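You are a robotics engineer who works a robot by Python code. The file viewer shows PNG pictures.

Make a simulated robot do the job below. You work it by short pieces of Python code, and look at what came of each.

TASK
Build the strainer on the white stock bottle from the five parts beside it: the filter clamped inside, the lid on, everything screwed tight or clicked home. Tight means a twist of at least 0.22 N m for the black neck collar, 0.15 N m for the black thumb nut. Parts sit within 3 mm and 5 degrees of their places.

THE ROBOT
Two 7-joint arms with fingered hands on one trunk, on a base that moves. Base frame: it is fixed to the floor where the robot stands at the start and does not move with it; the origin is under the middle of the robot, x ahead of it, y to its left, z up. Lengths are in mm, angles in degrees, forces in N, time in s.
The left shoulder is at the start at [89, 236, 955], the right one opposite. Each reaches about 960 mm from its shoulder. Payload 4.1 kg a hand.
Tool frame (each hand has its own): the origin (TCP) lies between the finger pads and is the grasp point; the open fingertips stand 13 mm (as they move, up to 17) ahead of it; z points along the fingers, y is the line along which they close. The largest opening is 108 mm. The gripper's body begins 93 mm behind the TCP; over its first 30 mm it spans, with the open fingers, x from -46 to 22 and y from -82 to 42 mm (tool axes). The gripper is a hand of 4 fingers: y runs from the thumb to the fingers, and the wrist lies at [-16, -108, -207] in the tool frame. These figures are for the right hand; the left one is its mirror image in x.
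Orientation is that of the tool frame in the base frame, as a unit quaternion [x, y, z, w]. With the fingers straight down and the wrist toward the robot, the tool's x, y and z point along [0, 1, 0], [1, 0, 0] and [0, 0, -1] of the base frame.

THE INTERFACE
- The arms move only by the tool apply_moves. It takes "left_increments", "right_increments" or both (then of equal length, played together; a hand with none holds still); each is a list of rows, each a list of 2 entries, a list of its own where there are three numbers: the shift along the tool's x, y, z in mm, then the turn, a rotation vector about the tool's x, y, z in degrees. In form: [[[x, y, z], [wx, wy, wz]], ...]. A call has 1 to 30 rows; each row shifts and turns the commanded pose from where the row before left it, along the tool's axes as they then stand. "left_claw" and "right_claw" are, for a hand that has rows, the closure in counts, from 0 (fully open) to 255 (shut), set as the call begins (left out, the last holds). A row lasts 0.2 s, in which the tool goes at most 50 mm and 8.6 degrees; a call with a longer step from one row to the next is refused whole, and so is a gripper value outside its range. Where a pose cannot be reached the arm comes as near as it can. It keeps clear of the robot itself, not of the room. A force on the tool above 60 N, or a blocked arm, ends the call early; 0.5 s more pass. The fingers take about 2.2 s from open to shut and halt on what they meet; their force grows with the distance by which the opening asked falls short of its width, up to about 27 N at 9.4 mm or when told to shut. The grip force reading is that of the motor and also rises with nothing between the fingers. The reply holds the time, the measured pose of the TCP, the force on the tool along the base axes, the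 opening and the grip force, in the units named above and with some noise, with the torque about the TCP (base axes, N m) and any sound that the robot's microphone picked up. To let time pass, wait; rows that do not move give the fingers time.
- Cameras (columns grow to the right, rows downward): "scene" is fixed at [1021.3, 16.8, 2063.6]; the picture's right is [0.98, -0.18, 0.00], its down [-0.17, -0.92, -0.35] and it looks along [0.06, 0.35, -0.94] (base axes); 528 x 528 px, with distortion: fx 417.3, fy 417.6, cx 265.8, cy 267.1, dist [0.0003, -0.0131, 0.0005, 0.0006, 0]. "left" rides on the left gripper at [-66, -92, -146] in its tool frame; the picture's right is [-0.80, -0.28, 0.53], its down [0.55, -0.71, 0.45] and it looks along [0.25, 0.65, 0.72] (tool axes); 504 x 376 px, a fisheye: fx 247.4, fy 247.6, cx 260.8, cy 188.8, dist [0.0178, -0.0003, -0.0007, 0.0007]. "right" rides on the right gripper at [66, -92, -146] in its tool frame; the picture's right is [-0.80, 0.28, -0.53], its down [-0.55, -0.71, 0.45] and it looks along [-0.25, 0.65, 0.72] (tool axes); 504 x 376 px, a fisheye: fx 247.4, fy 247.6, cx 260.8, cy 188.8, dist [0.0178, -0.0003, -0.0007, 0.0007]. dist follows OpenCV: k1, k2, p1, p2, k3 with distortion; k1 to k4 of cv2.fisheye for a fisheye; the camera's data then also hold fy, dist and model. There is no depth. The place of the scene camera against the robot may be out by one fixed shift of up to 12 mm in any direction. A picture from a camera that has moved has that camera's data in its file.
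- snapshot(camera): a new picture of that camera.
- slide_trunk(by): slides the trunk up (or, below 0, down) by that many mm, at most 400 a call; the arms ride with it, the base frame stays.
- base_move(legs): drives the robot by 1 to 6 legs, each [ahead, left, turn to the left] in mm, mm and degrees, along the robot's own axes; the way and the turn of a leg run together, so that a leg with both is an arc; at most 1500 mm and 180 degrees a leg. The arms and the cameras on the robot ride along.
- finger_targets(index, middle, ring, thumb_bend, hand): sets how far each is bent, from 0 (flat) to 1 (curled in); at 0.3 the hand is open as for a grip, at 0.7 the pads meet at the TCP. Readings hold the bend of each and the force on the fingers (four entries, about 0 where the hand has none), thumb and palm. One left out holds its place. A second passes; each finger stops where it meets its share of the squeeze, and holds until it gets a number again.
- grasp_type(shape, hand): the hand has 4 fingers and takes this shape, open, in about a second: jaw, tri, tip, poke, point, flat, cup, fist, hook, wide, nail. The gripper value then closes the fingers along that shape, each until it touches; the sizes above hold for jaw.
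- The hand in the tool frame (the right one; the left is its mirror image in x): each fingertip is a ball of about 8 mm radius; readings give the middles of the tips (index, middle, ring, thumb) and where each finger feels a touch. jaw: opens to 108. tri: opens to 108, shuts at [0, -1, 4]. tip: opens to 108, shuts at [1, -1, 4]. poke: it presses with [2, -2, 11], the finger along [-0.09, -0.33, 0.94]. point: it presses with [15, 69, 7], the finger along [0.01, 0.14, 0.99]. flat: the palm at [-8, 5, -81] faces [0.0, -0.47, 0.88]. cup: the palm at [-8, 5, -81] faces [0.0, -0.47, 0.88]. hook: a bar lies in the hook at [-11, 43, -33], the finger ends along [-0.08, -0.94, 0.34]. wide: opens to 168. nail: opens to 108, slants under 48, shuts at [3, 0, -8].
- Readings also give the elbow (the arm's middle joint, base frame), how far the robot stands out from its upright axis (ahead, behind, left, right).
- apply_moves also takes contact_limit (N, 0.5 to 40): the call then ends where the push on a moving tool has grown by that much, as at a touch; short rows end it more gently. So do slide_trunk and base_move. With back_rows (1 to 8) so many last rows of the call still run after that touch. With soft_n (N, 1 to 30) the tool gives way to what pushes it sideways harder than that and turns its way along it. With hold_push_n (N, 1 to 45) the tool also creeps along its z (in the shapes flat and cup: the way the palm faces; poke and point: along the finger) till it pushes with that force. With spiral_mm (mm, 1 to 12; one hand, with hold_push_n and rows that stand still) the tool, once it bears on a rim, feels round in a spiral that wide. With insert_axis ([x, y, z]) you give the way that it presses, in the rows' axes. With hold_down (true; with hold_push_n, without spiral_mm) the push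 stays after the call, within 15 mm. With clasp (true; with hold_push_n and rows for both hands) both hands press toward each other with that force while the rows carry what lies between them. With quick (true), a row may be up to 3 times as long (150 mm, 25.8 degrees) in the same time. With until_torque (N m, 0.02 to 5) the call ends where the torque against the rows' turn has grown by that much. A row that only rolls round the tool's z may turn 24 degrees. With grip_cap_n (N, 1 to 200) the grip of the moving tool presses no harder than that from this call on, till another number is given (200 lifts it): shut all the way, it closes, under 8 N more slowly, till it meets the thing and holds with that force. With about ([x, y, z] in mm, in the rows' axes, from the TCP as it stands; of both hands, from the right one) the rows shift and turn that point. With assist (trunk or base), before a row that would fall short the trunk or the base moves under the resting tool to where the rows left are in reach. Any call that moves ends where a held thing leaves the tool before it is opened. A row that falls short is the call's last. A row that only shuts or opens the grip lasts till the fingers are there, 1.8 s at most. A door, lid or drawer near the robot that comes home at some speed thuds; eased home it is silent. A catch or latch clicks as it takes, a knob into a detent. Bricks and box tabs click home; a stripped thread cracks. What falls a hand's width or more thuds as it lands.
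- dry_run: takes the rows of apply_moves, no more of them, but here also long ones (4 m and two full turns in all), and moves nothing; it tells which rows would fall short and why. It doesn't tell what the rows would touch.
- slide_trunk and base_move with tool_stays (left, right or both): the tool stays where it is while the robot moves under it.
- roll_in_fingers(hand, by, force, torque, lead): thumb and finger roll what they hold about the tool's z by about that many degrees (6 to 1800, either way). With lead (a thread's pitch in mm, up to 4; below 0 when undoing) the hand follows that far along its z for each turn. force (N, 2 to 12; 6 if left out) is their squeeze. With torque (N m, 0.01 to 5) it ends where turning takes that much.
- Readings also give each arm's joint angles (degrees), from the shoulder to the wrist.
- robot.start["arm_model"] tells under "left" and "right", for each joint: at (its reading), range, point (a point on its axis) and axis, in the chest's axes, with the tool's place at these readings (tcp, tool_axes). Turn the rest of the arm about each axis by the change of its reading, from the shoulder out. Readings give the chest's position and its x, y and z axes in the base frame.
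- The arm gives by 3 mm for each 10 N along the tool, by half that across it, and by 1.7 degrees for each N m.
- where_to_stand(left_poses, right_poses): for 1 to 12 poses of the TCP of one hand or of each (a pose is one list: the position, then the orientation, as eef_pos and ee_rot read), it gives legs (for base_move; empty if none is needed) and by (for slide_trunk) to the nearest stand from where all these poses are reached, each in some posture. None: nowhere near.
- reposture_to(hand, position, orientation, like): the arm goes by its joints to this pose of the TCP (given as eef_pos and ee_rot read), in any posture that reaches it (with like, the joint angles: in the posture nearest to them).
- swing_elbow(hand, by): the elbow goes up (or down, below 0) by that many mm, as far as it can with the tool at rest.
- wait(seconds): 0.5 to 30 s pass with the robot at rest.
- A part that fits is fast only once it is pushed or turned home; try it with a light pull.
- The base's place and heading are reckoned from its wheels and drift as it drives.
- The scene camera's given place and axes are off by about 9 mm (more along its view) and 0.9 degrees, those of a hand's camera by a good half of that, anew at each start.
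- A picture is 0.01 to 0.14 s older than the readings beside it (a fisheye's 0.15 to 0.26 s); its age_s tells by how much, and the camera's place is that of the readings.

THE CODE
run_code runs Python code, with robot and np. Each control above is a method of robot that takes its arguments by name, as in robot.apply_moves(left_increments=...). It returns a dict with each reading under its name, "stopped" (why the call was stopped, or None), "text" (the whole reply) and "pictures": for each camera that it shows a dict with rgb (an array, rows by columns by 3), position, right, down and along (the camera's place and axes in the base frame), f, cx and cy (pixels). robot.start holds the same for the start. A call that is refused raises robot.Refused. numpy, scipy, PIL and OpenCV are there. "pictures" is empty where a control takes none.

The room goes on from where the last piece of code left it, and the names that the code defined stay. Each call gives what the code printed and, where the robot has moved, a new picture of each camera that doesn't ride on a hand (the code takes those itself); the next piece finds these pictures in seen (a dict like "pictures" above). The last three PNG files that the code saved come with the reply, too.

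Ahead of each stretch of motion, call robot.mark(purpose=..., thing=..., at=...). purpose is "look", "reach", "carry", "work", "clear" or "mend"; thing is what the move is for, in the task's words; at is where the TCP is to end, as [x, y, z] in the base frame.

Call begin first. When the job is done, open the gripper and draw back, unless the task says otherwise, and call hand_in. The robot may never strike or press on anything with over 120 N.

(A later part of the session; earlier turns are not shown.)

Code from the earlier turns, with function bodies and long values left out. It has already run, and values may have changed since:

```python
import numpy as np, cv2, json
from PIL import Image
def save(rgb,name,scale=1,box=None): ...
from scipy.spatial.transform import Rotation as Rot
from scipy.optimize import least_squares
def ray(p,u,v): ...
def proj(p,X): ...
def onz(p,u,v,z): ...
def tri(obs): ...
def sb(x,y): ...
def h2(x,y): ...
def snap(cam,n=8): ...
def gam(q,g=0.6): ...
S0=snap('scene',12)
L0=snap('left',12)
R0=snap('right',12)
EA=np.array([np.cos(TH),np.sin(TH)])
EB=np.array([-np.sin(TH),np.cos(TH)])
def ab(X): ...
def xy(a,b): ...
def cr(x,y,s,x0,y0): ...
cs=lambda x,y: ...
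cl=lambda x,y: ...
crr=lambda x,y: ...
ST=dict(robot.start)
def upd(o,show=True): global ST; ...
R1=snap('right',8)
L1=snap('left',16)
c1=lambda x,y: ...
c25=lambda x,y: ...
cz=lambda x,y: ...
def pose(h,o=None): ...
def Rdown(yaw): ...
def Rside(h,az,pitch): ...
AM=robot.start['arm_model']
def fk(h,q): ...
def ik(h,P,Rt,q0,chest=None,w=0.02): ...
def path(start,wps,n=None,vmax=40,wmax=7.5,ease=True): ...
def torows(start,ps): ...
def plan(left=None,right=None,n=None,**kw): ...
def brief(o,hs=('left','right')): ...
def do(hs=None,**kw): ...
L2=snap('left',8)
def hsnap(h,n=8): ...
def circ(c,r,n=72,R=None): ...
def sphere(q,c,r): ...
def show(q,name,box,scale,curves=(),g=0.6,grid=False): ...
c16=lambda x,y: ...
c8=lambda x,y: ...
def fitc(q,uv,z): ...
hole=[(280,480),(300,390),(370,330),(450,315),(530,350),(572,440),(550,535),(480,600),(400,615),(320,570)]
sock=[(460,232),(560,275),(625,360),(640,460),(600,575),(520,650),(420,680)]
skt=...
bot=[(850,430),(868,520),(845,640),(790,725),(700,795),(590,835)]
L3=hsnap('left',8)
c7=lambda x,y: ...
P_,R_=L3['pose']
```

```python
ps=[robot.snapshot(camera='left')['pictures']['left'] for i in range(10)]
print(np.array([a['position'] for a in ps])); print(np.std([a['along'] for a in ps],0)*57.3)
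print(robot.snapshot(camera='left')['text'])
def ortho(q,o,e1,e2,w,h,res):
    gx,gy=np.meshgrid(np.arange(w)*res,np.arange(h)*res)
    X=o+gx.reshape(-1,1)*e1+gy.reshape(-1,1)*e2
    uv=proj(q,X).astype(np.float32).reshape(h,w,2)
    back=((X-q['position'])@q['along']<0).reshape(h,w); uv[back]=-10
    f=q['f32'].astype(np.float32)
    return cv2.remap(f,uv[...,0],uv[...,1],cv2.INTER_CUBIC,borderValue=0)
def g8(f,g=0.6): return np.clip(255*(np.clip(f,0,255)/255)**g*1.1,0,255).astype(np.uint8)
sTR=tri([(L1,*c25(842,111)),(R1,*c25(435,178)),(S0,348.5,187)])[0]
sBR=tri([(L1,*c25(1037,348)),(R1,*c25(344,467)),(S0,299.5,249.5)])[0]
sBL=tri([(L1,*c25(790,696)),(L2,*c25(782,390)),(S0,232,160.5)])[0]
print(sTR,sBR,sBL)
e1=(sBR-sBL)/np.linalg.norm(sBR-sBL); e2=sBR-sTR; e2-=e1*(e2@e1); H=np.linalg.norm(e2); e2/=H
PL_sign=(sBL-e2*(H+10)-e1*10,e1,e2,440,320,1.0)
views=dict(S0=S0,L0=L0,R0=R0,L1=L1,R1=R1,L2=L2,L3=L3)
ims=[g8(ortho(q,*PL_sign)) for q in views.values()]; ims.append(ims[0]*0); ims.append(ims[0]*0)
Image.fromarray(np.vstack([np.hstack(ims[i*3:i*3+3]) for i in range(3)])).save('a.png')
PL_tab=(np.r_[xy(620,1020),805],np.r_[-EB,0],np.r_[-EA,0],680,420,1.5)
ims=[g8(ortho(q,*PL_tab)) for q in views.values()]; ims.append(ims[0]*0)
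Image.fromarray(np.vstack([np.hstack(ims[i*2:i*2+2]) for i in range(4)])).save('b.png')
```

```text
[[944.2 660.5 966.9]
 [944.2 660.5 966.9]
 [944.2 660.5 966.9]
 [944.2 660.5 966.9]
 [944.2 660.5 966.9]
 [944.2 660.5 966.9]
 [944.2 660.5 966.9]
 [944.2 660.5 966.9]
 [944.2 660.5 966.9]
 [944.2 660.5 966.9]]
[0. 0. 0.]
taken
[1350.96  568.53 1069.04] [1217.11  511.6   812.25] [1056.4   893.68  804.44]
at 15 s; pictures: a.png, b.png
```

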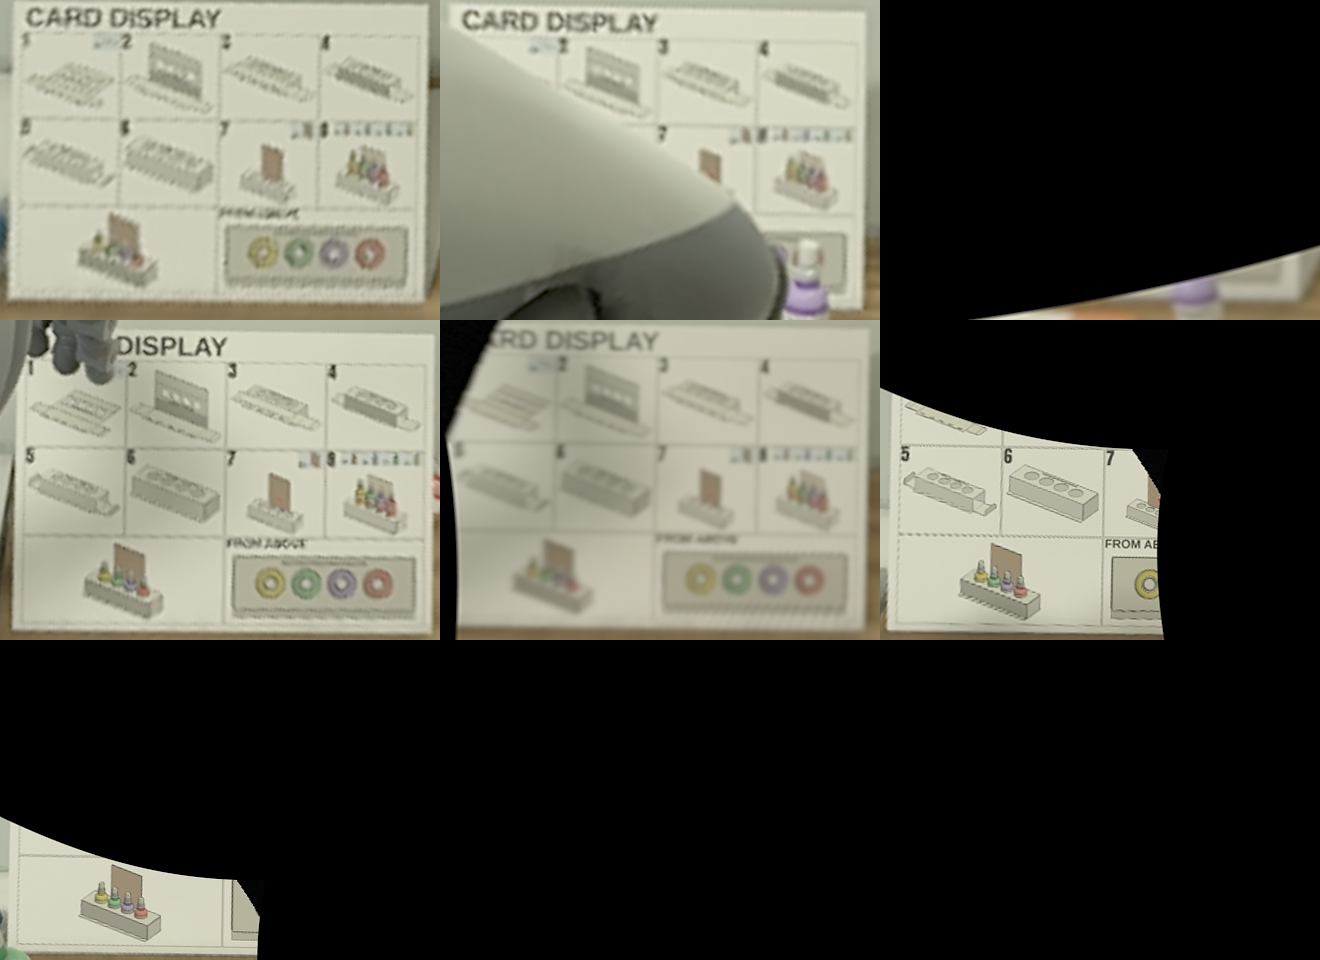

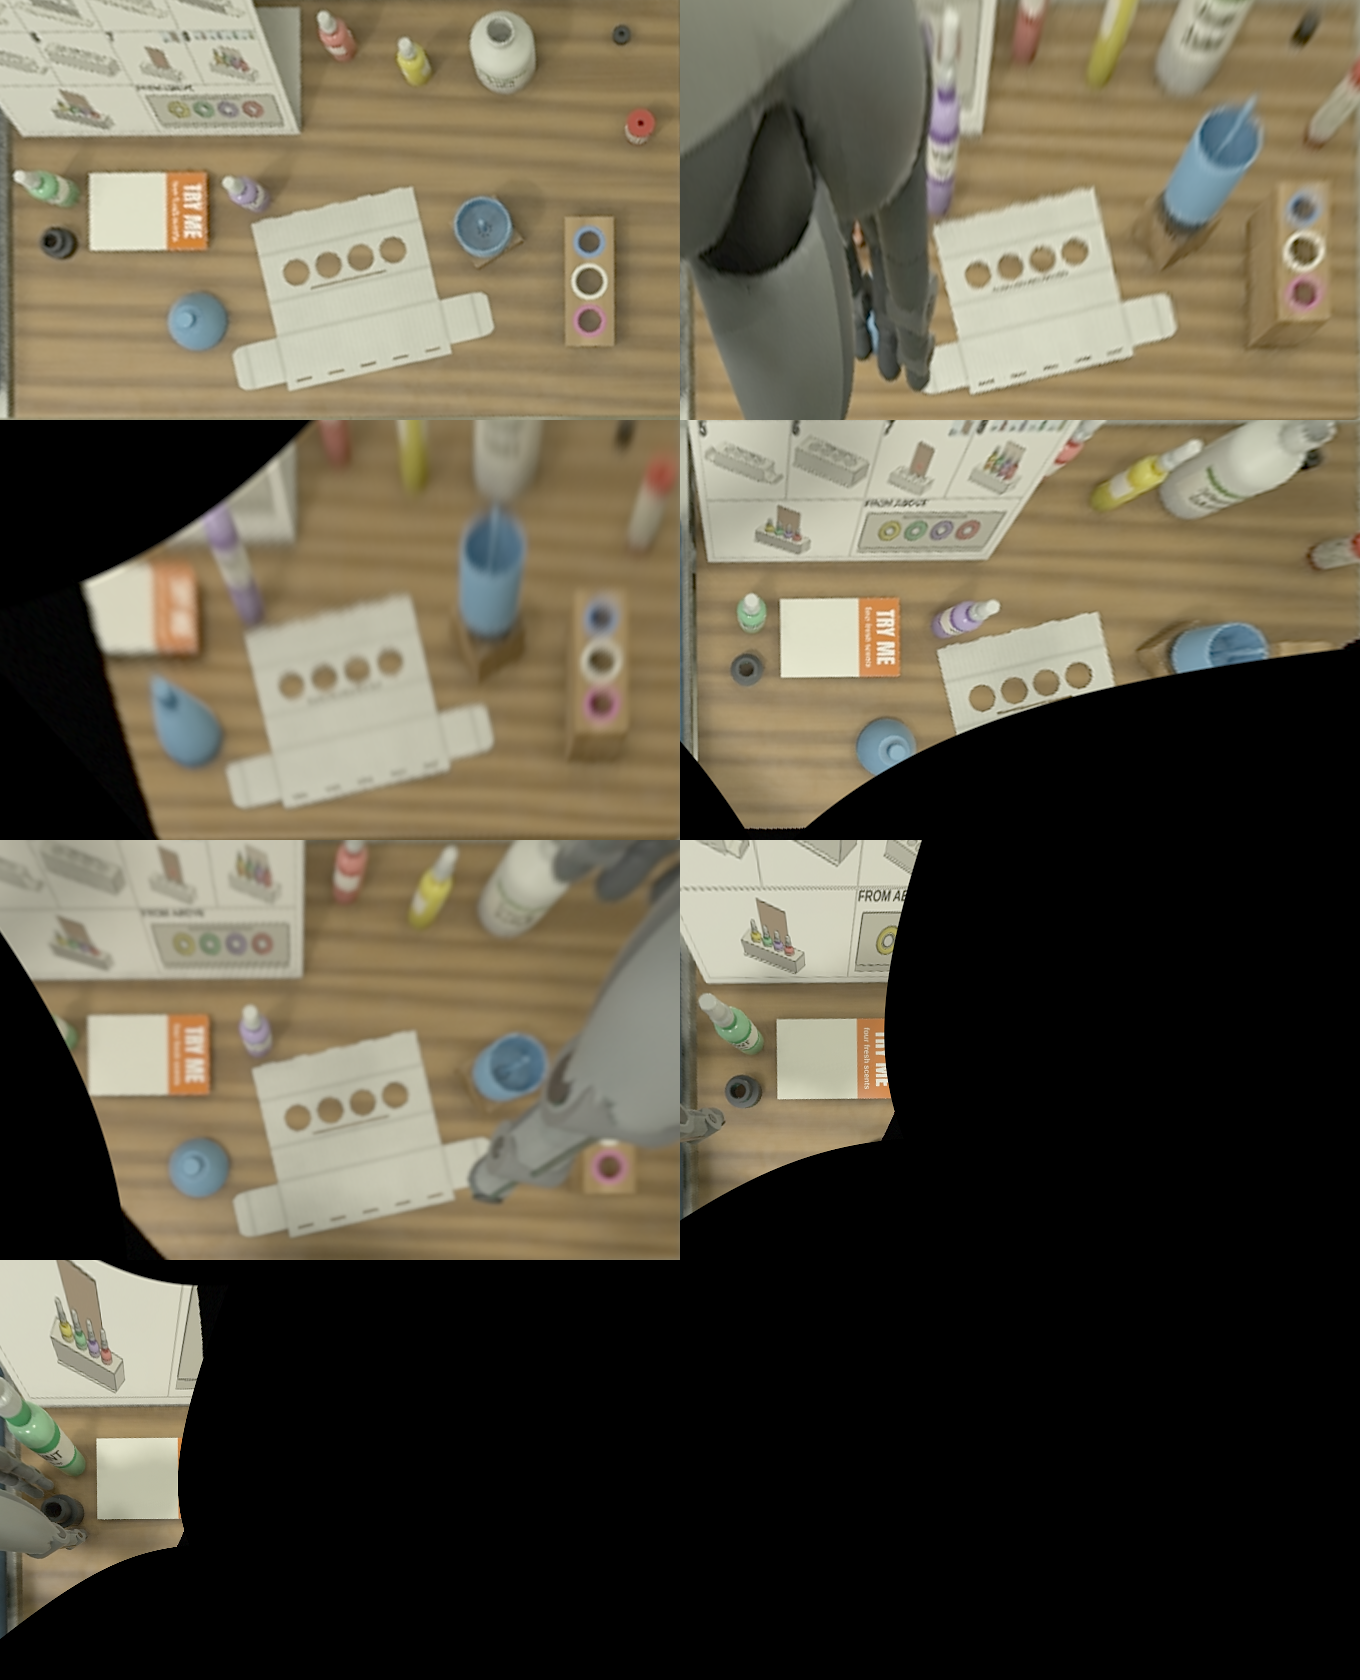

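```python
CAMP={'left':np.array([-66.,-92,-146]),'right':np.array([66.,-92,-146])}
def camR(q): return Rot.from_matrix(np.stack([q['right'],q['down'],q['along']],1))
Mr=np.diag([-1.,1,1])
_c=[ (Rot.from_quat(robot.start['left_ee_rot']).inv()*camR(L0)), L2['pose'][1].inv()*camR(L2), L3['pose'][1].inv()*camR(L3)]
_m=(Rot.from_quat(robot.start['right_ee_rot']).inv()*camR(R0)).as_matrix(); _c.append(Rot.from_matrix(Mr@_m@Mr))
CAMR={'left':Rot.concatenate(_c).mean()}; CAMR['right']=Rot.from_matrix(Mr@CAMR['left'].as_matrix()@Mr)
print([np.round(np.degrees((CAMR['left'].inv()*c).as_rotvec()),2) for c in _c])
def toolpose(q,h):
    R=camR(q)*CAMR[h].inv(); return np.array(q['position'])-R.apply(CAMP[h]),R
VIEWS={'S0':(S0,'scene',None),'L0':(L0,'left',0),'R0':(R0,'right',0),'L1':(L1,'left',1),'R1':(R1,'right',1),'L2':(L2,'left',1),'L3':(L3,'left',1)}
# landmarks: name -> dict(X, e1, e2, half, ref)
LM={}; OBS={}
def addlm(name,X,e1,e2,half,ref,tab=False): LM[name]=dict(X=np.array(X,float),e1=e1,e2=e2,half=half,ref=ref,tab=tab)
o_,a_,b_=PL_sign[:3]
for i,(u,v) in enumerate([(75,95),(178,80),(275,85),(375,85),(75,170),(175,172),(277,180),(375,180),(125,260),(270,262),(378,262),(170,30),(228,220),(125,135),(325,135)]):
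    addlm('s%d'%i,o_+u*a_+v*b_,a_,b_,30,'L1')
o_,a_,b_=PL_tab[:3]
for i,(u,v) in enumerate([(297,278),(331,270),(364,262),(395,255),(255,228),(415,193),(290,392),(452,360),(245,380),(480,305),(310,385),(368,372),(432,358),(440,305),(278,345)]):
    addlm('t%d'%i,o_+u*1.5*a_+v*1.5*b_,a_,b_,26,'R1',True)
for i,(u,v) in enumerate([(100,179),(100,256),(179,179),(179,256),(218,179),(218,256),(200,217)]):
    addlm('c%d'%i,o_+u*1.5*a_+v*1.5*b_,a_,b_,16,'L1')
def gray(f): return np.log(cv2.cvtColor(np.clip(f,1,255).astype(np.float32),cv2.COLOR_RGB2GRAY))
def match(name,vq,refq,search=22,thr=0.85):
    m=LM[name]; res=0.5; h=m['half']; n=int(2*h/res)+1; N=int(2*(h+search)/res)+1
    T=ortho(refq,m['X']-h*m['e1']-h*m['e2'],m['e1'],m['e2'],n,n,res)
    I=ortho(vq,m['X']-(h+search)*(m['e1']+m['e2']),m['e1'],m['e2'],N,N,res)
    if (T.max(2)<4).any(): return None
    T=cv2.GaussianBlur(gray(T),(0,0),3); Ig=cv2.GaussianBlur(gray(I),(0,0),3)
    c=cv2.matchTemplate(Ig,T,cv2.TM_CCOEFF_NORMED); j,i=np.unravel_index(np.argmax(c),c.shape)
    if c[j,i]<thr or min(i,j)==0 or max(i,j)==c.shape[0]-1: return None
    if (I[j:j+n,i:i+n].max(2)<4).any(): return None
    dx=.5*(c[j,i-1]-c[j,i+1])/(c[j,i-1]-2*c[j,i]+c[j,i+1]); dy=.5*(c[j-1,i]-c[j+1,i])/(c[j-1,i]-2*c[j,i]+c[j+1,i])
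    X=m['X']+((i+dx)*res-search)*m['e1']+((j+dy)*res-search)*m['e2']
    return proj(vq,X)[0]
for nm,m in LM.items():
    rq=VIEWS[m['ref']][0]; OBS[nm]={m['ref']:proj(rq,m['X'])[0]}
    for vn,(q,_,_) in VIEWS.items():
        if vn!=m['ref']:
            uv=match(nm,q,rq)
            if uv is not None: OBS[nm][vn]=uv
    print(nm,list(OBS[nm]),end='; ')
OBS['collarhole']={'L1':cz(597,652),'L2':c16(427,463),'L3':cr(335,450,14,228,203),'S0':cr(240,304,10,175,160)}; LM['collarhole']=dict(X=np.array([923,774,832.]),tab=False)
TIPS=[('L2',L2['tips'][0],c8(303,180)),('L2',L2['tips'][1],c8(163,277))]
PAR={}
def corr(q,cam,stand,par,vn=None):
    R=camR(q); Pq=np.array(q['position'],float); e=par.get(cam,np.zeros(6))
    Pq=Pq+R.apply(e[:3]); R=R*Rot.from_rotvec(np.radians(e[3:]))
    if ('st',stand) in par:
        s=par[('st',stand)]; Rz=Rot.from_rotvec([0,0,np.radians(s[2])]); c=np.array([1100,400,0.]); Pq=Rz.apply(Pq-c)+c+[s[0],s[1],0]; R=Rz*R
    M=R.as_matrix(); d=dict(q); d.update(position=Pq,right=M[:,0],down=M[:,1],along=M[:,2]); return d
def ba(cur,verbose=True):
    global PAR,TABZ
    stands=sorted({v[2] for v in VIEWS.values() if v[2] is not None and v[2]!=cur})
    keys=[('scene',6),('left',6),('right',6)]+[(('st',s),3) for s in stands]
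    names=[n for n in OBS if len(OBS[n])>=2]
    sig=np.r_[[15,15,15,.8,.8,.8],[3,3,3,.35,.35,.35]*2,[25,25,1.5]*len(stands)]
    npar=len(sig)
    byv={vn:[(i,OBS[n][vn]) for i,n in enumerate(names) if vn in OBS[n]] for vn in VIEWS}
    tab=[i for i,n in enumerate(names) if LM[n]['tab']]
    def unpack(x):
        par={};k=0
        for key,n in keys: par[key]=x[k:k+n]; k+=n
        return par,x[npar],x[npar+1:].reshape(-1,3)
    def f(x,det=False):
        par,tz,X=unpack(x); r=[x[:npar]/sig,(X[tab,2]-tz)/0.4]; D={}
        for vn,(q,cam,st) in VIEWS.items():
            if not byv[vn]: continue
            qq=corr(q,cam,st,par); e=proj(qq,X[[i for i,_ in byv[vn]]])-np.array([u for _,u in byv[vn]]); r.append(e.ravel()/0.25); D[vn]=e
        for vn,t,uv in TIPS:
            q,cam,st=VIEWS[vn]; P_,R_=toolpose(q,cam); e=proj(corr(q,cam,None,par),P_+R_.apply(t))[0]-uv; r.append(e/1.0); D['tip%d'%len(D)]=e[None]
        return D if det else np.concatenate(r)
    x0=np.r_[np.zeros(npar),805,np.array([LM[n]['X'] for n in names]).ravel()]
    s=least_squares(f,x0,loss='soft_l1',f_scale=1.5,x_scale='jac',max_nfev=60); PAR,TABZ,X=unpack(s.x)
    cov=np.sqrt(np.diag(np.linalg.pinv(s.jac.T@s.jac)))
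    for i,n in enumerate(names): LM[n]['Xba']=X[i]
    if verbose:
        k=0
        for key,n in keys: print(key,PAR[key],'+-',cov[k:k+n]); k+=n
        print('table card z',round(TABZ,1),'+-',round(cov[npar],1)); print({k:(len(e),round(float(np.median(np.linalg.norm(e,axis=1))),2)) for k,e in f(s.x,True).items()})
print(); ba(1); print(LM['collarhole']['Xba'],[LM['c%d'%i].get('Xba') for i in range(7)])
```

```text
[array([ 0.05, -0.09,  0.12]), array([ 0.02,  0.06, -0.05]), array([-0.07,  0.09,  0.01]), array([-0.01, -0.06, -0.08])]
s0 ['L1', 'S0', 'R1']; s1 ['L1', 'S0', 'L0', 'R1']; s2 ['L1', 'S0', 'L0', 'R1']; s3 ['L1', 'S0', 'L0', 'R1']; s4 ['L1', 'S0', 'R1', 'L2']; s5 ['L1', 'S0', 'R1', 'L2']; s6 ['L1', 'S0', 'R1']; s7 ['L1', 'S0', 'L0', 'R1']; s8 ['L1', 'S0', 'R1', 'L2', 'L3']; s9 ['L1', 'S0', 'R1']; s10 ['L1', 'S0', 'R1']; s11 ['L1', 'L0', 'R1']; s12 ['L1', 'S0', 'R1', 'L2']; s13 ['L1', 'S0', 'R1']; s14 ['L1', 'S0', 'L0', 'R1']; t0 ['R1', 'S0', 'L0', 'R0', 'L1']; t1 ['R1', 'S0', 'L0', 'R0', 'L1']; t2 ['R1', 'S0', 'L0', 'R0', 'L1']; t3 ['R1', 'S0', 'L0', 'R0', 'L1']; t4 ['R1', 'S0', 'L0', 'L1']; t5 ['R1', 'S0', 'L0', 'L1']; t6 ['R1', 'S0', 'L0', 'R0']; t7 ['R1', 'S0', 'L0', 'R0']; t8 ['R1', 'S0', 'R0']; t9 ['R1']; t10 ['R1', 'S0', 'L0', 'R0']; t11 ['R1', 'S0', 'L0', 'R0']; t12 ['R1', 'S0', 'L0', 'R0']; t13 ['R1', 'S0', 'L0', 'R0']; t14 ['R1', 'S0', 'L0', 'R0']; c0 ['L1', 'S0', 'R1', 'L2', 'L3']; c1 ['L1', 'S0', 'L2', 'L3']; c2 ['L1', 'S0', 'R1', 'L2']; c3 ['L1', 'S0', 'R1', 'L2']; c4 ['L1', 'S0', 'R1']; c5 ['L1', 'R1']; c6 ['L1', 'S0', 'R1']; 
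scene [  5.39   9.7  -13.68  -0.26  -0.4    0.06] +- [5.24 5.11 2.6  0.21 0.21 0.22]
left [-0.95  0.47 -2.02 -0.04  0.29  0.14] +- [0.71 0.69 0.93 0.14 0.12 0.17]
right [ 5.77  1.95  6.62 -0.45 -0.13 -0.34] +- [1.43 1.33 1.58 0.15 0.15 0.17]
('st', 0) [-6.14 -9.89 -0.1 ] +- [2.13 1.89 0.08]
table card z 802.2 +- 1.5
{'S0': (35, 0.14), 'L0': (19, 0.11), 'R0': (12, 0.14), 'L1': (29, 0.13), 'R1': (35, 0.15), 'L2': (9, 0.25), 'L3': (4, 0.25), 'tip7': (1, 1.44), 'tip8': (1, 0.58)}
[921.27 775.24 826.08] [array([1037.6 ,  767.42,  812.56]), array([931.65, 724.25, 813.46]), array([1081.06,  658.39,  815.65]), array([975.45, 615.57, 815.76]), array([1102.52,  605.96,  815.93]), array([997.01, 562.93, 815.44]), array([1040.63,  609.35,  815.38])]
at 15 s; pictures: none, as the robot has not moved
```

```python
def C(q,cam,st=None): return corr(q,cam,st,PAR)
L2c=C(L2,'left'); L3c=C(L3,'left')
c14=lambda x,y:cr(x,y,14,228,203)
hole3=[(172,480),(200,370),(270,285),(360,265),(450,290),(497,380),(480,490),(420,580),(320,630),(230,600)]
sock3=[(112,420),(150,310),(230,210),(330,160),(420,155),(510,205),(565,300),(580,400),(555,540),(470,665),(380,722),(280,735)]
skt3=[(420,140),(520,112),(620,120),(720,170),(800,260),(845,380),(845,520),(790,680),(690,820),(570,905),(450,935),(370,930)]
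bot3=[(900,330),(960,420),(980,530),(962,680),(900,810),(810,910),(710,975)]
def fit3(sets,x0):
    def f(x):
        r=[]
        for q,uv in sets:
            P=np.array([onz(q,u,v,x[2]) for u,v in uv]); r+=list(np.linalg.norm(P[:,:2]-x[:2],axis=1)-x[3]/2)
        return r
    s=least_squares(f,x0); return s.x,round(float(np.std(s.fun)),2)
for nm,a,b,z,d in (('hole',hole,hole3,826,21),('sock',sock,sock3,826,32),('skirt',skt,skt3,815,47),('bot',bot,bot3,801,47)):
    print(nm,fit3([(L2c,[c16(*t) for t in a]),(L3c,[c14(*t) for t in b])],[921,775,z,d]))
def cylfit(q,rings,x0,fix=None):
    pass
for z in (812,815,818): print('skirt',z,fitc(L3c,[c14(*t) for t in skt3],z))
for z in (798,801,804): print('bot',z,fitc(L3c,[c14(*t) for t in bot3],z))
for z in (823,826,829): print('sock',z,fitc(L3c,[c14(*t) for t in sock3],z))
print(toolpose(L3,'left')[0])
```

```text
hole (array([920.98, 776.91, 824.51,  21.72]), 0.39)
sock (array([921.05, 777.33, 824.21,  32.76]), 0.44)
skirt (array([921.28, 775.21, 813.71,  48.5 ]), 0.26)
bot (array([920.93, 775.9 , 793.95,  47.58]), 0.19)
skirt 812 (array([921.13, 776.42]), np.float64(48.9), 0.14)
skirt 815 (array([921.55, 774.18]), np.float64(47.9), 0.14)
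skirt 818 (array([921.98, 771.94]), np.float64(47.0), 0.13)
bot 798 (array([921.09, 773.8 ]), np.float64(47.6), 0.12)
bot 801 (array([921.48, 771.79]), np.float64(46.8), 0.12)
bot 804 (array([921.87, 769.78]), np.float64(45.9), 0.11)
sock 823 (array([920.68, 778.32]), np.float64(33.0), 0.51)
sock 826 (array([921.14, 775.87]), np.float64(32.3), 0.5)
sock 829 (array([921.61, 773.42]), np.float64(31.6), 0.49)
[923.26 771.65 820.8 ]
at 15 s; pictures: none, as the robot has not moved
```

```python
def pose(h,o=None):
    if o is not None: return np.array(o[h+'_eef_pos'],float),Rot.from_quat(o[h+'_ee_rot'])
    return toolpose(robot.snapshot(camera=h)['pictures'][h],h)
Z=[[0,0,0],[0,0,0]]
o=do(**plan(left=[([921.3,775,812.8],Rdown(65))],vmax=4),contact_limit=3)
if o['stopped'] is None:
    o=do(left_increments=[Z],left_claw=255,grip_cap_n=14)
L4=hsnap('left',8); L4c=C(L4,'left'); print(pose('left')[0])
show(L4c,'l.png',(200,150,350,320),7,[circ([921.3,775,826],10.7),circ([921.3,775,814],24),circ([921.3,775,798],24)])
```

```text
t 16.6 stopped: None
left [921.8 775.7 812.6] yaw 65.2 z [0.002, 0.002, -1.0] F [-0.2, 0.5, -0.2] T [0.02, 0.02, -0.03] w 68.9 grip 0.0 ff [0.1, 0.0, 0.0, 0.0, 0.0, 0.1]
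   q [54.9, 74.3, -72.7, 141.8, 49.8, -110.0, 143.9] elbow [715.2, 989.8, 1069.2] tips [[-8.9, 41.9, 3.3], [9.4, 41.9, 4.8], [26.7, -8.0, -59.7], [5.1, -43.3, 3.5]]
  > left joints allow a turn about the tool's z of: [310.0, -30.0]
t 18.7 stopped: None
left [921.8 775.7 812.7] yaw 65.2 z [0.002, 0.002, -1.0] F [0.4, 0.2, -0.4] T [-0.02, -0.01, -0.01] w 39.0 grip 14.4 ff [7.0, 5.0, 0.0, 0.0, 12.7, 0.0]
   q [54.9, 74.3, -72.7, 141.8, 49.8, -110.0, 143.9] elbow [715.2, 989.8, 1069.2] tips [[-10.4, 27.2, 4.3], [10.2, 24.9, 3.7], [27.3, -8.8, -66.0], [2.1, -28.6, 3.1]]
  > left_mean force: [-0.04, 0.1, 0.29]
  > left_touch: [[-9.2, 21.9, 3.6], [8.7, 19.8, 3.9], -, [0.6, -24.0, 3.2]]
  > right_mean force: [0.12, -0.17, -0.16]
  > left joints allow a turn about the tool's z of: [310.0, -30.0]
[921.26 776.48 814.39]
at 19 s; pictures: scene, l.png
```

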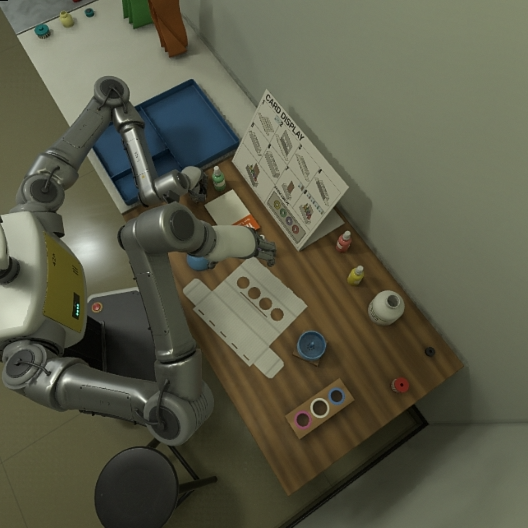

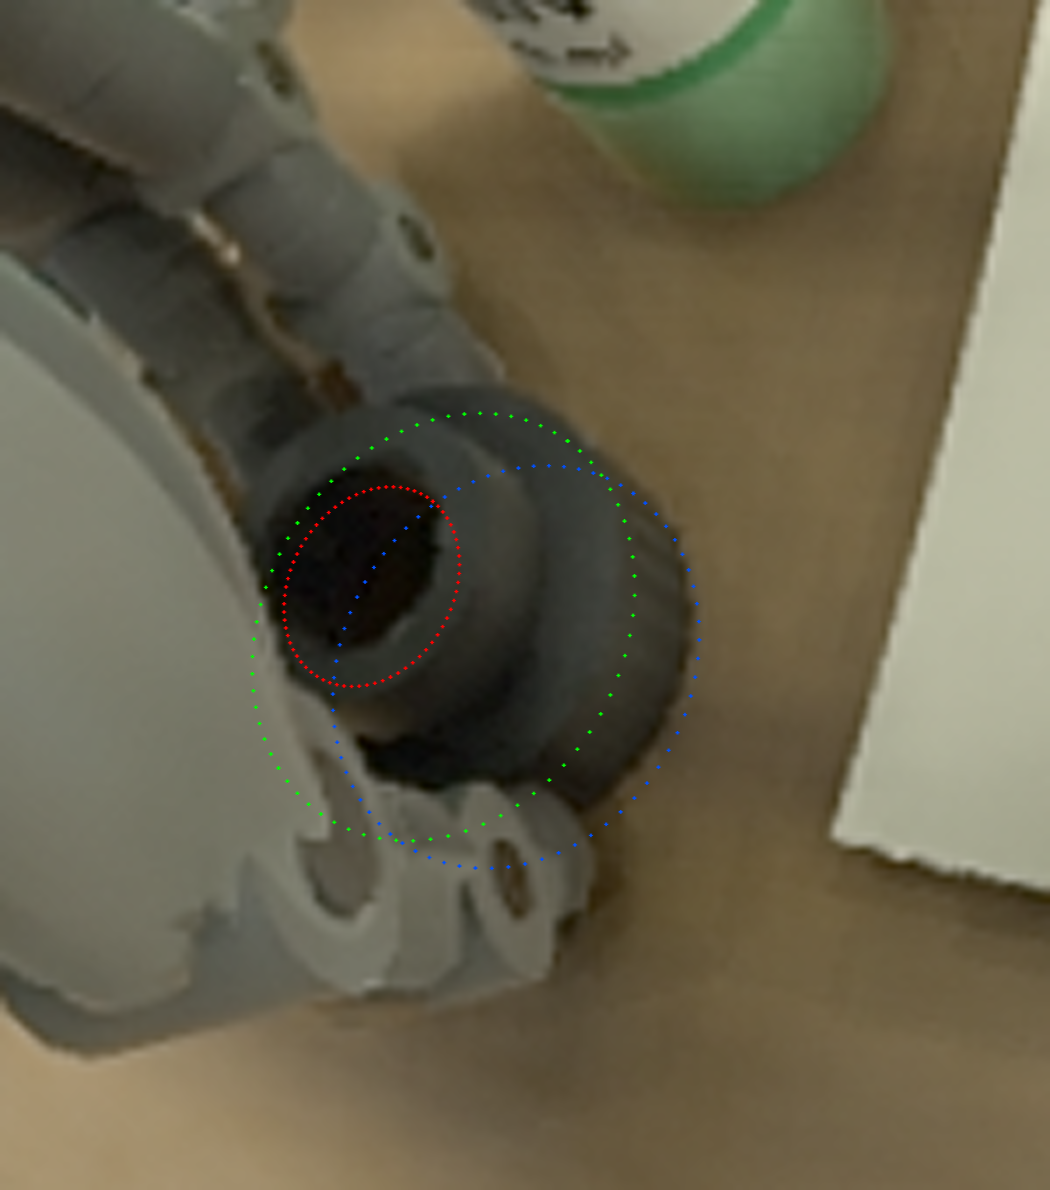

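```python
def VC(vn): q,cam,st=VIEWS[vn]; return corr(q,cam,st,PAR)
S0c,L0c,R0c,L1c,R1c=[VC(v) for v in ('S0','L0','R0','L1','R1')]
s8=lambda x,y:cr(x,y,8,280,280); l8=lambda x,y:cr(x,y,8,395,15); l7=lambda x,y:cr(x,y,7,215,5); r7=lambda x,y:cr(x,y,7,160,0)
OBJ={}
for nm,ob in {'neck':[(S0c,*s8(903,165)),(L1c,*l8(179,113)),(L0c,*l7(145,181))],
 'filter':[(S0c,*s8(973,837)),(L1c,*l8(562,94)),(L0c,*l7(560,68))],
 'nut':[(S0c,*s8(1204,570)),(L1c,*l8(260,131)),(L0c,*l7(404,150))],
 'stud':[(S0c,*s8(262,505)),(L1c,*l8(838,368)),(L0c,*l7(434,230))],
 'bowl':[(S0c,*s8(258,518)),(L0c,*l7(459,265)),(R1c,*c25(614,638))],
 'yellow':[(S0c,*sb(762,432)),(L1c,*l8(90,328)),(R1c,*c25(543,387))],
 'knob':[(S0c,*cr(229,932,10,175,160)),(L1c,*c25(1242,608)),(R1c,*c25(116,710))],
 'purple':[(S0c,*cr(867,772,10,175,160)),(L1c,*c25(1103,367)),(R1c,*c25(257,497))],
 'signTR':[(L1c,*c25(842,111)),(R1c,*c25(435,178)),(S0c,348.5,187)]}.items():
    X,e=tri(ob); OBJ[nm]=X; print(nm,X,e)
FR=onz(S0c,288.5,495,800); FL=onz(S0c,123,212,800); BR=onz(S0c,463.5,366,800); print(FR,FL,BR)
O=FR[:2]; EB=(FL-FR)[:2]/np.linalg.norm((FL-FR)[:2]); EA=np.array([EB[1],-EB[0]]); print(np.degrees(np.arctan2(EA[1],EA[0])))
print({k:np.round(ab(v)).tolist() for k,v in OBJ.items()})
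legA=onz(S0c,*cs(1033,262),0); print('legA',legA,ab(legA),'robot',ab(ST['robot x, y, heading']),'table leg',ab(onz(L0c,*cl(530,738),0)))
print('seat',[ab(onz(S0c,*cs(*q),434)) for q in [(572,690),(840,398),(1072,640),(700,465)]])
print(robot.where_to_stand(left_poses=[list(OBJ['neck']+[0,0,0])+list(Rdown(y).as_quat()) for y in (30,-30,-90)],right_poses=[list(OBJ['nut'])+list(Rdown(0).as_quat())])['text'])
```

```text
neck [1428.89  256.81  921.06] [1.1, 1.4, 1.2]
filter [1411.2    30.9   841.67] [1.6, 0.6, 1.1]
nut [1534.48  109.45  808.23] [1.6, 1.2, 0.5]
stud [1182.15  184.09  894.5 ] [0.8, 1.3, 1.3]
bowl [1183.36  184.31  871.34] [0.2, 1.4, 1.6]
yellow [1366.22  373.01  911.41] [1.4, 1.1, 1.8]
knob [894.25 536.85 848.01] [1.7, 0.2, 1.5]
purple [1097.02  524.14  912.19] [1.0, 0.4, 0.8]
signTR [1352.44  561.   1062.37] [0.8, 0.7, 0.8]
[1042.03 -190.93  800.  ] [654.53 754.17 800.  ] [1622.93   50.14  800.  ]
22.294105388858412
{'neck': [528.0, 268.0], 'filter': [426.0, 65.0], 'nut': [570.0, 91.0], 'stud': [272.0, 294.0], 'bowl': [273.0, 294.0], 'yellow': [514.0, 399.0], 'knob': [139.0, 729.0], 'purple': [322.0, 641.0], 'signTR': [572.0, 578.0]}
legA [577.03  75.82   0.  ] [-329.05  423.21] robot [-329.    800.37] table leg [ 37.36 976.47]
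seat [array([-587.33,  311.8 ]), array([-383.38,  368.41]), array([-327.64,  177.81]), array([-471.22,  380.5 ])]
legs: [[450.0, -225.0, 0.0], [0.0, 0.0, 15.0]]
by: 0.0
at 19 s; pictures: scene
```

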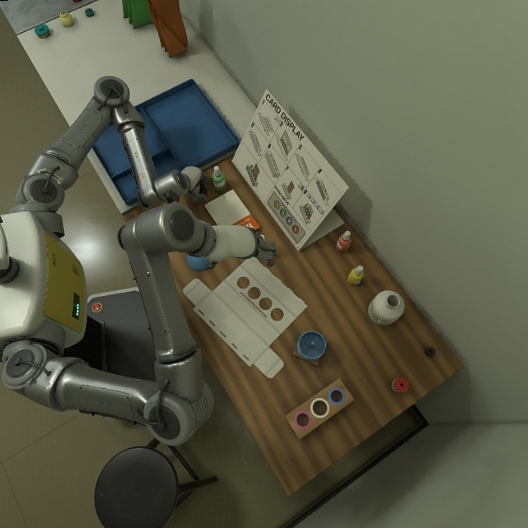

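```python
OCT=np.array([[287,119],[119,287],[-119,287],[-287,119],[-287,-119],[-119,-287],[119,-287],[287,-119]],float)
def clear(c,hd,pt):
    p_=Rot.from_euler('z',-hd,degrees=True).apply(np.r_[np.array(pt)-c,0])[:2]
    return -cv2.pointPolygonTest(OCT.astype(np.float32),(float(p_[0]),float(p_[1])),True)
N=OBJ['neck']
qL=[70,50,-10,60,80,-60,30]; qR=[70,50,-10,60,80,-60,30]
tests=[('left',[N[0],N[1],925],Rdown(y),'collar%d'%y) for y in (45,30,0,-60,-90,-105)]+[('left',[1183,184,860],Rdown(-45),'bowl'),('left',[N[0],N[1],1060],Rdown(-30),'high'),
 ('right',[N[0],N[1],850],Rside('right',82,20),'hold'),('right',[1411,31,835],Rdown(0),'filter'),('right',[1534,109,815],Rdown(0),'nut'),('right',[N[0],N[1],1005],Rdown(70),'nut70'),('right',[N[0],N[1],1005],Rdown(-70),'nut-70'),
 ('left',[N[0],N[1],960],Rside('left',-55,10),'holdbowl'),('right',[894,537,848],Rdown(90),'lidR'),('left',[894,537,848],Rdown(-90),'lidL')]
for a,b,hd,tz in [(-130,700,0,1160),(-90,670,0,1160),(-90,670,-8,1160),(-70,650,-5,1180)]:
    c=xy(a,b); print('stand',a,b,hd,c,'legA',round(clear(c,hd,legA[:2])-12),'tleg',round(clear(c,hd,xy(37,976))-18))
    ch=(np.r_[c,tz],Rot.from_euler('z',hd,degrees=True).as_matrix()); out=[]
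    for h,P_,R_,nm in tests:
        q,e,pts=ik(h,P_,R_,qL,chest=ch); out.append('%s e%.0f q4=%.0f'%(nm,e,q[3]))
    print('  ',out)
```

```text
stand -130 700 0 [656.2  407.43] legA 33 tleg 14
   ['collar45 e11 q4=21', 'collar30 e0 q4=26', 'collar0 e0 q4=53', 'collar-60 e0 q4=48', 'collar-90 e16 q4=21', 'collar-105 e32 q4=21', 'bowl e0 q4=100', 'high e0 q4=59', 'hold e0 q4=82', 'filter e0 q4=86', 'nut e0 q4=45', 'nut70 e0 q4=69', 'nut-70 e0 q4=68', 'holdbowl e0 q4=73', 'lidR e0 q4=143', 'lidL e81 q4=144']
stand -90 670 0 [704.59 394.85] legA 21 tleg 26
   ['collar45 e0 q4=44', 'collar30 e0 q4=57', 'collar0 e0 q4=72', 'collar-60 e0 q4=71', 'collar-90 e0 q4=50', 'collar-105 e3 q4=21', 'bowl e0 q4=109', 'high e0 q4=77', 'hold e0 q4=94', 'filter e0 q4=98', 'nut e0 q4=67', 'nut70 e0 q4=85', 'nut-70 e0 q4=84', 'holdbowl e0 q4=85', 'lidR e0 q4=144', 'lidL e104 q4=144']
stand -90 670 -8 [704.59 394.85] legA 35 tleg 23
   ['collar45 e0 q4=60', 'collar30 e0 q4=69', 'collar0 e0 q4=82', 'collar-60 e0 q4=82', 'collar-90 e0 q4=66', 'collar-105 e0 q4=53', 'bowl e0 q4=115', 'high e0 q4=87', 'hold e0 q4=87', 'filter e0 q4=91', 'nut e0 q4=54', 'nut70 e0 q4=74', 'nut-70 e0 q4=72', 'holdbowl e0 q4=93', 'lidR e0 q4=141', 'lidL e115 q4=144']
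stand -70 650 -5 [730.68 383.93] legA 22 tleg 34
   ['collar45 e0 q4=64', 'collar30 e0 q4=73', 'collar0 e0 q4=85', 'collar-60 e0 q4=86', 'collar-90 e0 q4=72', 'collar-105 e0 q4=60', 'bowl e0 q4=116', 'high e0 q4=92', 'hold e0 q4=93', 'filter e0 q4=99', 'nut e0 q4=67', 'nut70 e0 q4=87', 'nut-70 e0 q4=84', 'holdbowl e0 q4=94', 'lidR e0 q4=140', 'lidL e112 q4=144']
at 19 s; pictures: none, as the robot has not moved
```

```python
def frames(h,q,chest):
    m=AM[h]; R=np.eye(3); t=np.zeros(3); F=[]
    for i in range(7):
        pp=np.array(m['point'][i])
        Ri=Rot.from_rotvec(np.array(m['axis'][i])/np.linalg.norm(m['axis'][i])*np.radians(q[i]-m['at'][i])).as_matrix()
        t=R@(pp-Ri@pp)+t; R=R@Ri; F.append((chest[1]@(R@pp+t)+chest[0],chest[1]@R@np.array(m['axis'][i])))
    return F,chest[1]@(R@np.array(m['tcp'])+t)+chest[0],chest[1]@R@np.array(m['tool_axes']).T
def curchest(): return (np.array(ST['chest position']),np.array(ST['chest axes']).T)
def body(h,q,chest=None):
    chest=chest or curchest(); F,tcp,Rt=frames(h,q,chest); sg=-1 if h=='right' else 1
    E,a4=F[3]; W,a6=F[5]; J5,a5=F[4]; d=(W-E)/np.linalg.norm(W-E); hx=(F[6][0]-W)/np.linalg.norm(F[6][0]-W)
    caps=[(F[2][0],E,45),(E-35*a4,E+35*a4,52),(E,E+110*d,45),(E+130*d+sg*10*a6,W+sg*72*a6,33),(W+sg*62*a6,W-sg*15*a6,42),(W,W+90*hx,38)]
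    S=[]
    for a,b,r in caps:
        for t in np.linspace(0,1,max(2,int(np.linalg.norm(b-a)/30)+1)): S.append((a+(b-a)*t,r))
    S.append((tcp+Rt@(CAMP[h]-CAMR[h].apply([0,0,15])),24))
    return S
S2=snap('scene',4); S2c=C(S2,'scene')
show(S2c,'s.png',(0,50,300,470),3,[np.vstack([sphere(S2c,c,r)[::2] for c,r in body(h,ST[h+'_joint angles'])]) for h in ('left','right')])
for vn,uv in ((L0c,cl(530,738)),(R0c,crr(55,366)),(L0c,cl(925,603)),(R0c,crr(298,663))): print(ab(onz(vn,*uv,0)))
```

```text
[ 37.36 976.47]
[ 42.99 979.33]
[-333.9   429.17]
[-328.25  429.62]
at 19 s; pictures: s.png
```

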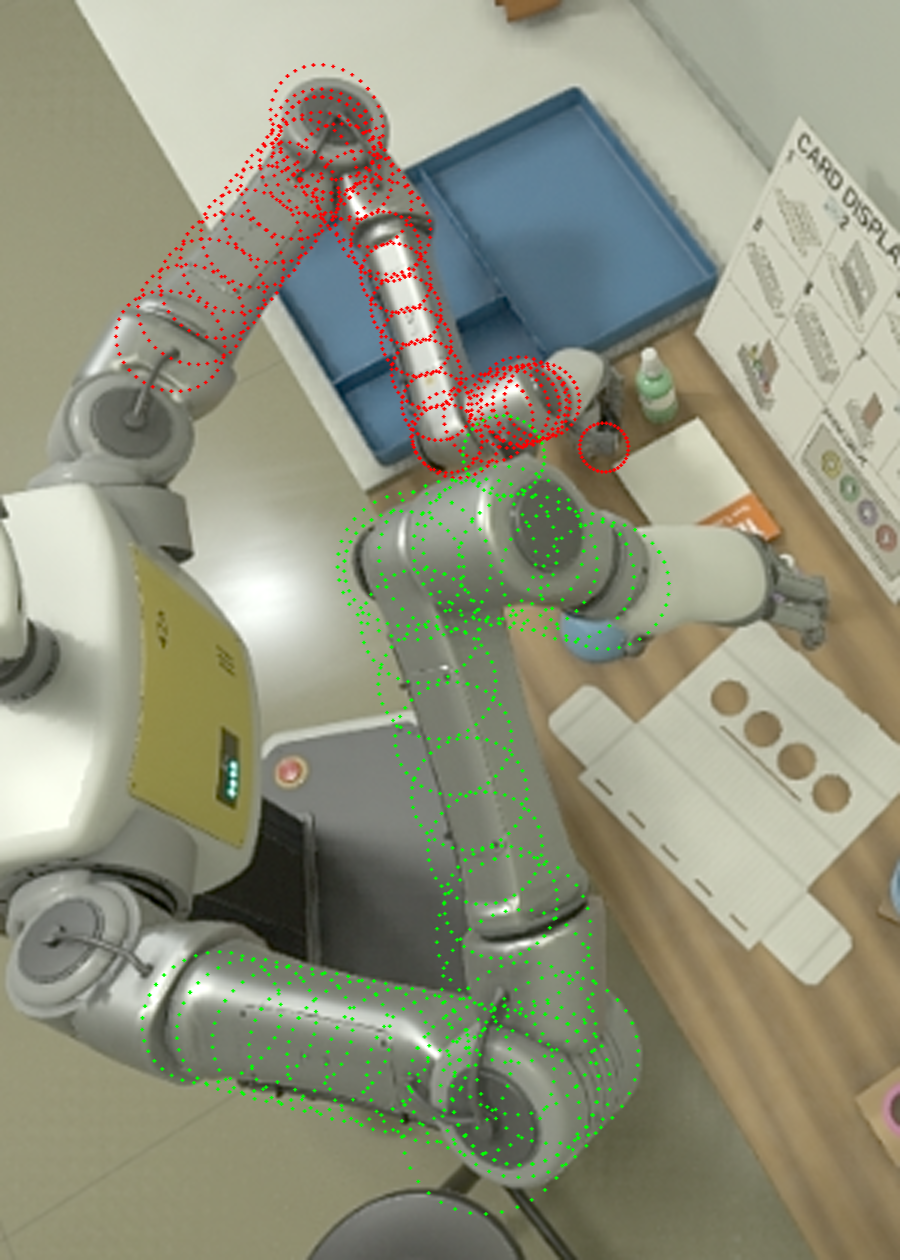

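```python
def cyld(c,xyc,r,ztop):
    dh=np.linalg.norm(c[:2]-xyc[:2])-r; dz=c[2]-ztop
    return np.hypot(max(dh,0),max(dz,0)) if (dh>0 or dz>0) else max(dh,dz)
def boxd(c,a0,a1,b0,b1,ztop):
    a,b=ab(c); return np.linalg.norm([max(a0-a,a-a1,0),max(b0-b,b-b1,0),max(c[2]-ztop,0)])
def signd(c):
    a,b=ab(c); p0=np.array([422,800.]); p1=np.array([575,1065.]); v=np.array([a,c[2]]); t=np.clip((v-p0)@(p1-p0)/((p1-p0)@(p1-p0)),0,1)
    return np.hypot(np.linalg.norm(v-p0-t*(p1-p0)),max(575-b,b-1000,0))
OBST={'table':lambda c:boxd(c,0,630,0,2000,800),'bowl':lambda c:min(cyld(c,OBJ['bowl'],43,872),cyld(c,OBJ['stud'],5,896)),'rack':lambda c:boxd(c,100,295,98,175,836),
 'filter':lambda c:cyld(c,OBJ['filter'],22,843),'yellow':lambda c:cyld(c,OBJ['yellow'],18,913),'purple':lambda c:cyld(c,OBJ['purple'],18,913),'red':lambda c:cyld(c,xy(552,512),18,913),'green':lambda c:cyld(c,np.array([996,796.]),18,913),
 'lid':lambda c:cyld(c,OBJ['knob'],44,849),'sign':signd,'wall':lambda c:655-ab(c)[0],'sidewall':lambda c:ab(c)[1]+195}
def clr(h,q,chest=None,top=3):
    S=body(h,q,chest); d={k:round(min(f(c)-r for c,r in S)) for k,f in OBST.items()}; return sorted(d.items(),key=lambda kv:kv[1])[:top]
def sim(h,start,wps,q,chest=None,every=3):
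    ps=path(start,wps)
    for i,(P_,R_) in enumerate(ps):
        q,e,pts=ik(h,P_,R_,q,chest=chest)
        if i%every==0 or i==len(ps)-1: print(np.round(P_).astype(int),np.round(q).astype(int),'e%.0f'%e,'elb',np.round(pts[3]).astype(int),clr(h,q,chest))
    return q
STAND=xy(-80,660); HD=-10
chF=(np.r_[STAND,1173],Rot.from_euler('z',HD,degrees=True).as_matrix())
c0=curchest()
def tofinal(P_,R_,dz=0):
    Rz=Rot.from_matrix(chF[1]@c0[1].T); return Rz.apply(P_-c0[0])+chF[0],Rz*R_
def fromfinal(P_,R_):
    Rz=Rot.from_matrix(chF[1]@c0[1].T).inv(); return Rz.apply(np.array(P_)-chF[0])+c0[0],Rz*R_
for az,pt in ((82,20),(70,25),(95,25)):
    print(az,pt); Rg=Rside('right',az,pt); G=np.array([N[0],N[1],848.]); pre=G-130*Rg.apply([0,0,1])+[0,0,70]
    qRh=sim('right',tofinal(*pose('right')),[(pre,Rg),(G-90*Rg.apply([0,0,1]),Rg),(G,Rg)],np.array(ST['right_joint angles']),chF,4)
```

```text
82 20
[1288  189 1311] [  96   48  -40  109   78 -112   75] e0 elb [1065  -67 1306] [('sidewall', 244), ('wall', 304), ('table', 385)]
[1356  148 1177] [ 67  52 -31 112  69 -84  74] e0 elb [1026 -135 1150] [('sidewall', 192), ('rack', 244), ('table', 268)]
[1399  137 1044] [ 43  45 -24 105  68 -56  65] e0 elb [ 972 -128 1008] [('table', 131), ('rack', 142), ('sidewall', 209)]
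[1415  153  906] [ 32  34 -22  92  80 -40  42] e0 elb [941 -76 921] [('table', 54), ('rack', 62), ('filter', 67)]
[1429  257  848] [ 32  22 -29  86  67 -34  45] e0 elb [959  -3 886] [('rack', 12), ('table', 15), ('bowl', 40)]
70 25
[1285  190 1310] [  96   48  -40  110   78 -112   76] e0 elb [1065  -68 1305] [('sidewall', 244), ('wall', 307), ('table', 385)]
[1339  155 1168] [ 65  53 -32 119  63 -85  83] e0 elb [1017 -141 1141] [('sidewall', 189), ('rack', 239), ('table', 259)]
[1378  146 1027] [ 37  44 -27 115  47 -56  84] e0 elb [ 944 -127  978] [('table', 109), ('rack', 143), ('bowl', 208)]
[1400  178  888] [ 26  31 -30 102  40 -36  76] e0 elb [911 -61 890] [('table', 45), ('rack', 55), ('bowl', 62)]
[1429  257  848] [ 28  19 -33  92  31 -34  76] e0 elb [939  13 865] [('table', -1), ('bowl', 0), ('rack', 20)]
95 25
[1291  190 1312] [  96   48  -40  108   78 -112   74] e0 elb [1066  -65 1307] [('sidewall', 246), ('wall', 300), ('table', 386)]
[1380  151 1183] [ 71  49 -33 103  73 -84  65] e0 elb [1046 -116 1165] [('sidewall', 201), ('wall', 252), ('rack', 253)]
[1431  140 1052] [ 53  42 -25  91  81 -63  46] e0 elb [1020 -105 1044] [('rack', 144), ('table', 165), ('sidewall', 175)]
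[1438  156  915] [ 43  31 -20  75  93 -56  22] e0 elb [1004  -56  961] [('rack', 74), ('filter', 76), ('table', 87)]
[1429  257  848] [ 39  22 -26  77  84 -47  25] e0 elb [999  -4 919] [('rack', 38), ('filter', 40), ('table', 47)]
at 19 s; pictures: none, as the robot has not moved
```

```python
def ike(h,P,Rt,q0,ez,chest=None):
    chest=chest or curchest(); c,Rc=chest; Pl=Rc.T@(np.array(P)-c); Rl=Rc.T@Rt.as_matrix(); rg=np.array(AM[h]['range']); q0=np.clip(q0,rg[:,0]+.01,rg[:,1]-.01)
    def f(q):
        p,R,pts=fk(h,q); return np.r_[p-Pl,np.degrees(Rot.from_matrix(R@Rl.T).as_rotvec())*3,0.1*((Rc@pts[3]+c)[2]-ez),0.002*(q-q0)]
    s=least_squares(f,q0,bounds=(rg[:,0],rg[:,1])); return s.x,float(np.linalg.norm(s.fun[:6])),fk(h,s.x)[2]@Rc.T+c
for az,pt in ((82,20),(90,25),(75,25)):
  Rg=Rside('right',az,pt); G=np.array([N[0],N[1],848.])
  for ez in (960,1010,1060):
    q,e,pts=ike('right',G,Rg,qRh,ez,chF); print(az,pt,ez,np.round(q),round(e,1),np.round(pts[3]),clr('right',q,chF,4))
Rg=Rside('right',85,23); G=np.array([N[0],N[1],848.]); pre=G-125*Rg.apply([0,0,1])+[0,0,90]
qh,e,pts=ike('right',G,Rg,qRh,1000,chF)
qpre=sim('right',(G,Rg),[(G-80*Rg.apply([0,0,1]),Rg),(pre,Rg)],qh,chF,2)
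print(pre,fromfinal(pre,Rg)[0])
# left arm on the way to the hover over the neck
qq=sim('left',pose('left'),[([921,776,900],Rdown(65))],np.array(ST['left_joint angles']),None,2)
```

```text
82 20 960 [ 43.  36. -56.  87.  66. -11.  67.] 0.0 [989. -73. 960.] [('bowl', 26), ('rack', 36), ('table', 41), ('filter', 62)]
82 20 1010 [ 48.  39. -69.  83.  41.  -0.  98.] 0.8 [1002.  -83.  986.] [('rack', 13), ('bowl', 15), ('table', 41), ('filter', 61)]
82 20 1060 [ 49.  39. -70.  84.  47.  -0.  93.] 2.6 [1006.  -85.  993.] [('bowl', 17), ('rack', 18), ('table', 41), ('filter', 59)]
90 25 960 [ 44.  33. -46.  83.  88. -28.  37.] 0.0 [1001.  -59.  960.] [('table', 52), ('filter', 52), ('rack', 56), ('bowl', 82)]
90 25 1010 [ 52.  39. -60.  83. 101. -17.  35.] 0.0 [1021.  -81. 1010.] [('table', 52), ('filter', 52), ('rack', 56), ('bowl', 84)]
90 25 1060 [ 60.  41. -72.  80. 130. -11.  16.] 0.0 [1045.  -85. 1060.] [('rack', 51), ('table', 52), ('filter', 53), ('bowl', 103)]
75 25 960 [ 43.  37. -63.  86.  13. -12. 120.] 0.0 [985. -77. 960.] [('bowl', -4), ('rack', 18), ('table', 37), ('filter', 83)]
75 25 1010 [ 48.  39. -70.  77. -33.  -2. 172.] 0.7 [1002.  -85.  988.] [('rack', -13), ('table', 22), ('bowl', 47), ('filter', 84)]
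75 25 1060 [ 49.  40. -72.  77. -32.  -3. 172.] 2.2 [1004.  -87.  993.] [('rack', -11), ('table', 24), ('bowl', 46), ('filter', 85)]
[1427  238  852] [ 51  42 -66  87  85  -8  55] e0 elb [1008  -99 1015] [('rack', 45), ('filter', 49), ('table', 51)]
[1422  183  880] [ 47  46 -54  88 100 -18  39] e0 elb [ 983 -124 1016] [('filter', 46), ('rack', 66), ('table', 80)]
[1420  152  931] [ 49  51 -51  92 102 -21  41] e0 elb [ 973 -147 1045] [('filter', 93), ('rack', 116), ('table', 131)]
[1419  142  987] [ 53  56 -51  95 102 -23  47] e0 elb [ 972 -162 1079] [('filter', 147), ('rack', 165), ('sidewall', 180)]
[1418.86  142.19  986.84] [1165.75  304.08  904.3 ]
[921 776 829] [  56   75  -72  142   52 -110  143] e0 elb [ 714  991 1079] [('green', 83), ('table', 126), ('lid', 136)]
[921 776 886] [  61   78  -66  144   61 -113  141] e0 elb [ 712  994 1111] [('green', 116), ('table', 183), ('lid', 186)]
[921 776 900] [  61   78  -62  144   64 -115  140] e1 elb [ 711  994 1112] [('green', 126), ('table', 197), ('lid', 200)]
at 19 s; pictures: none, as the robot has not moved
```

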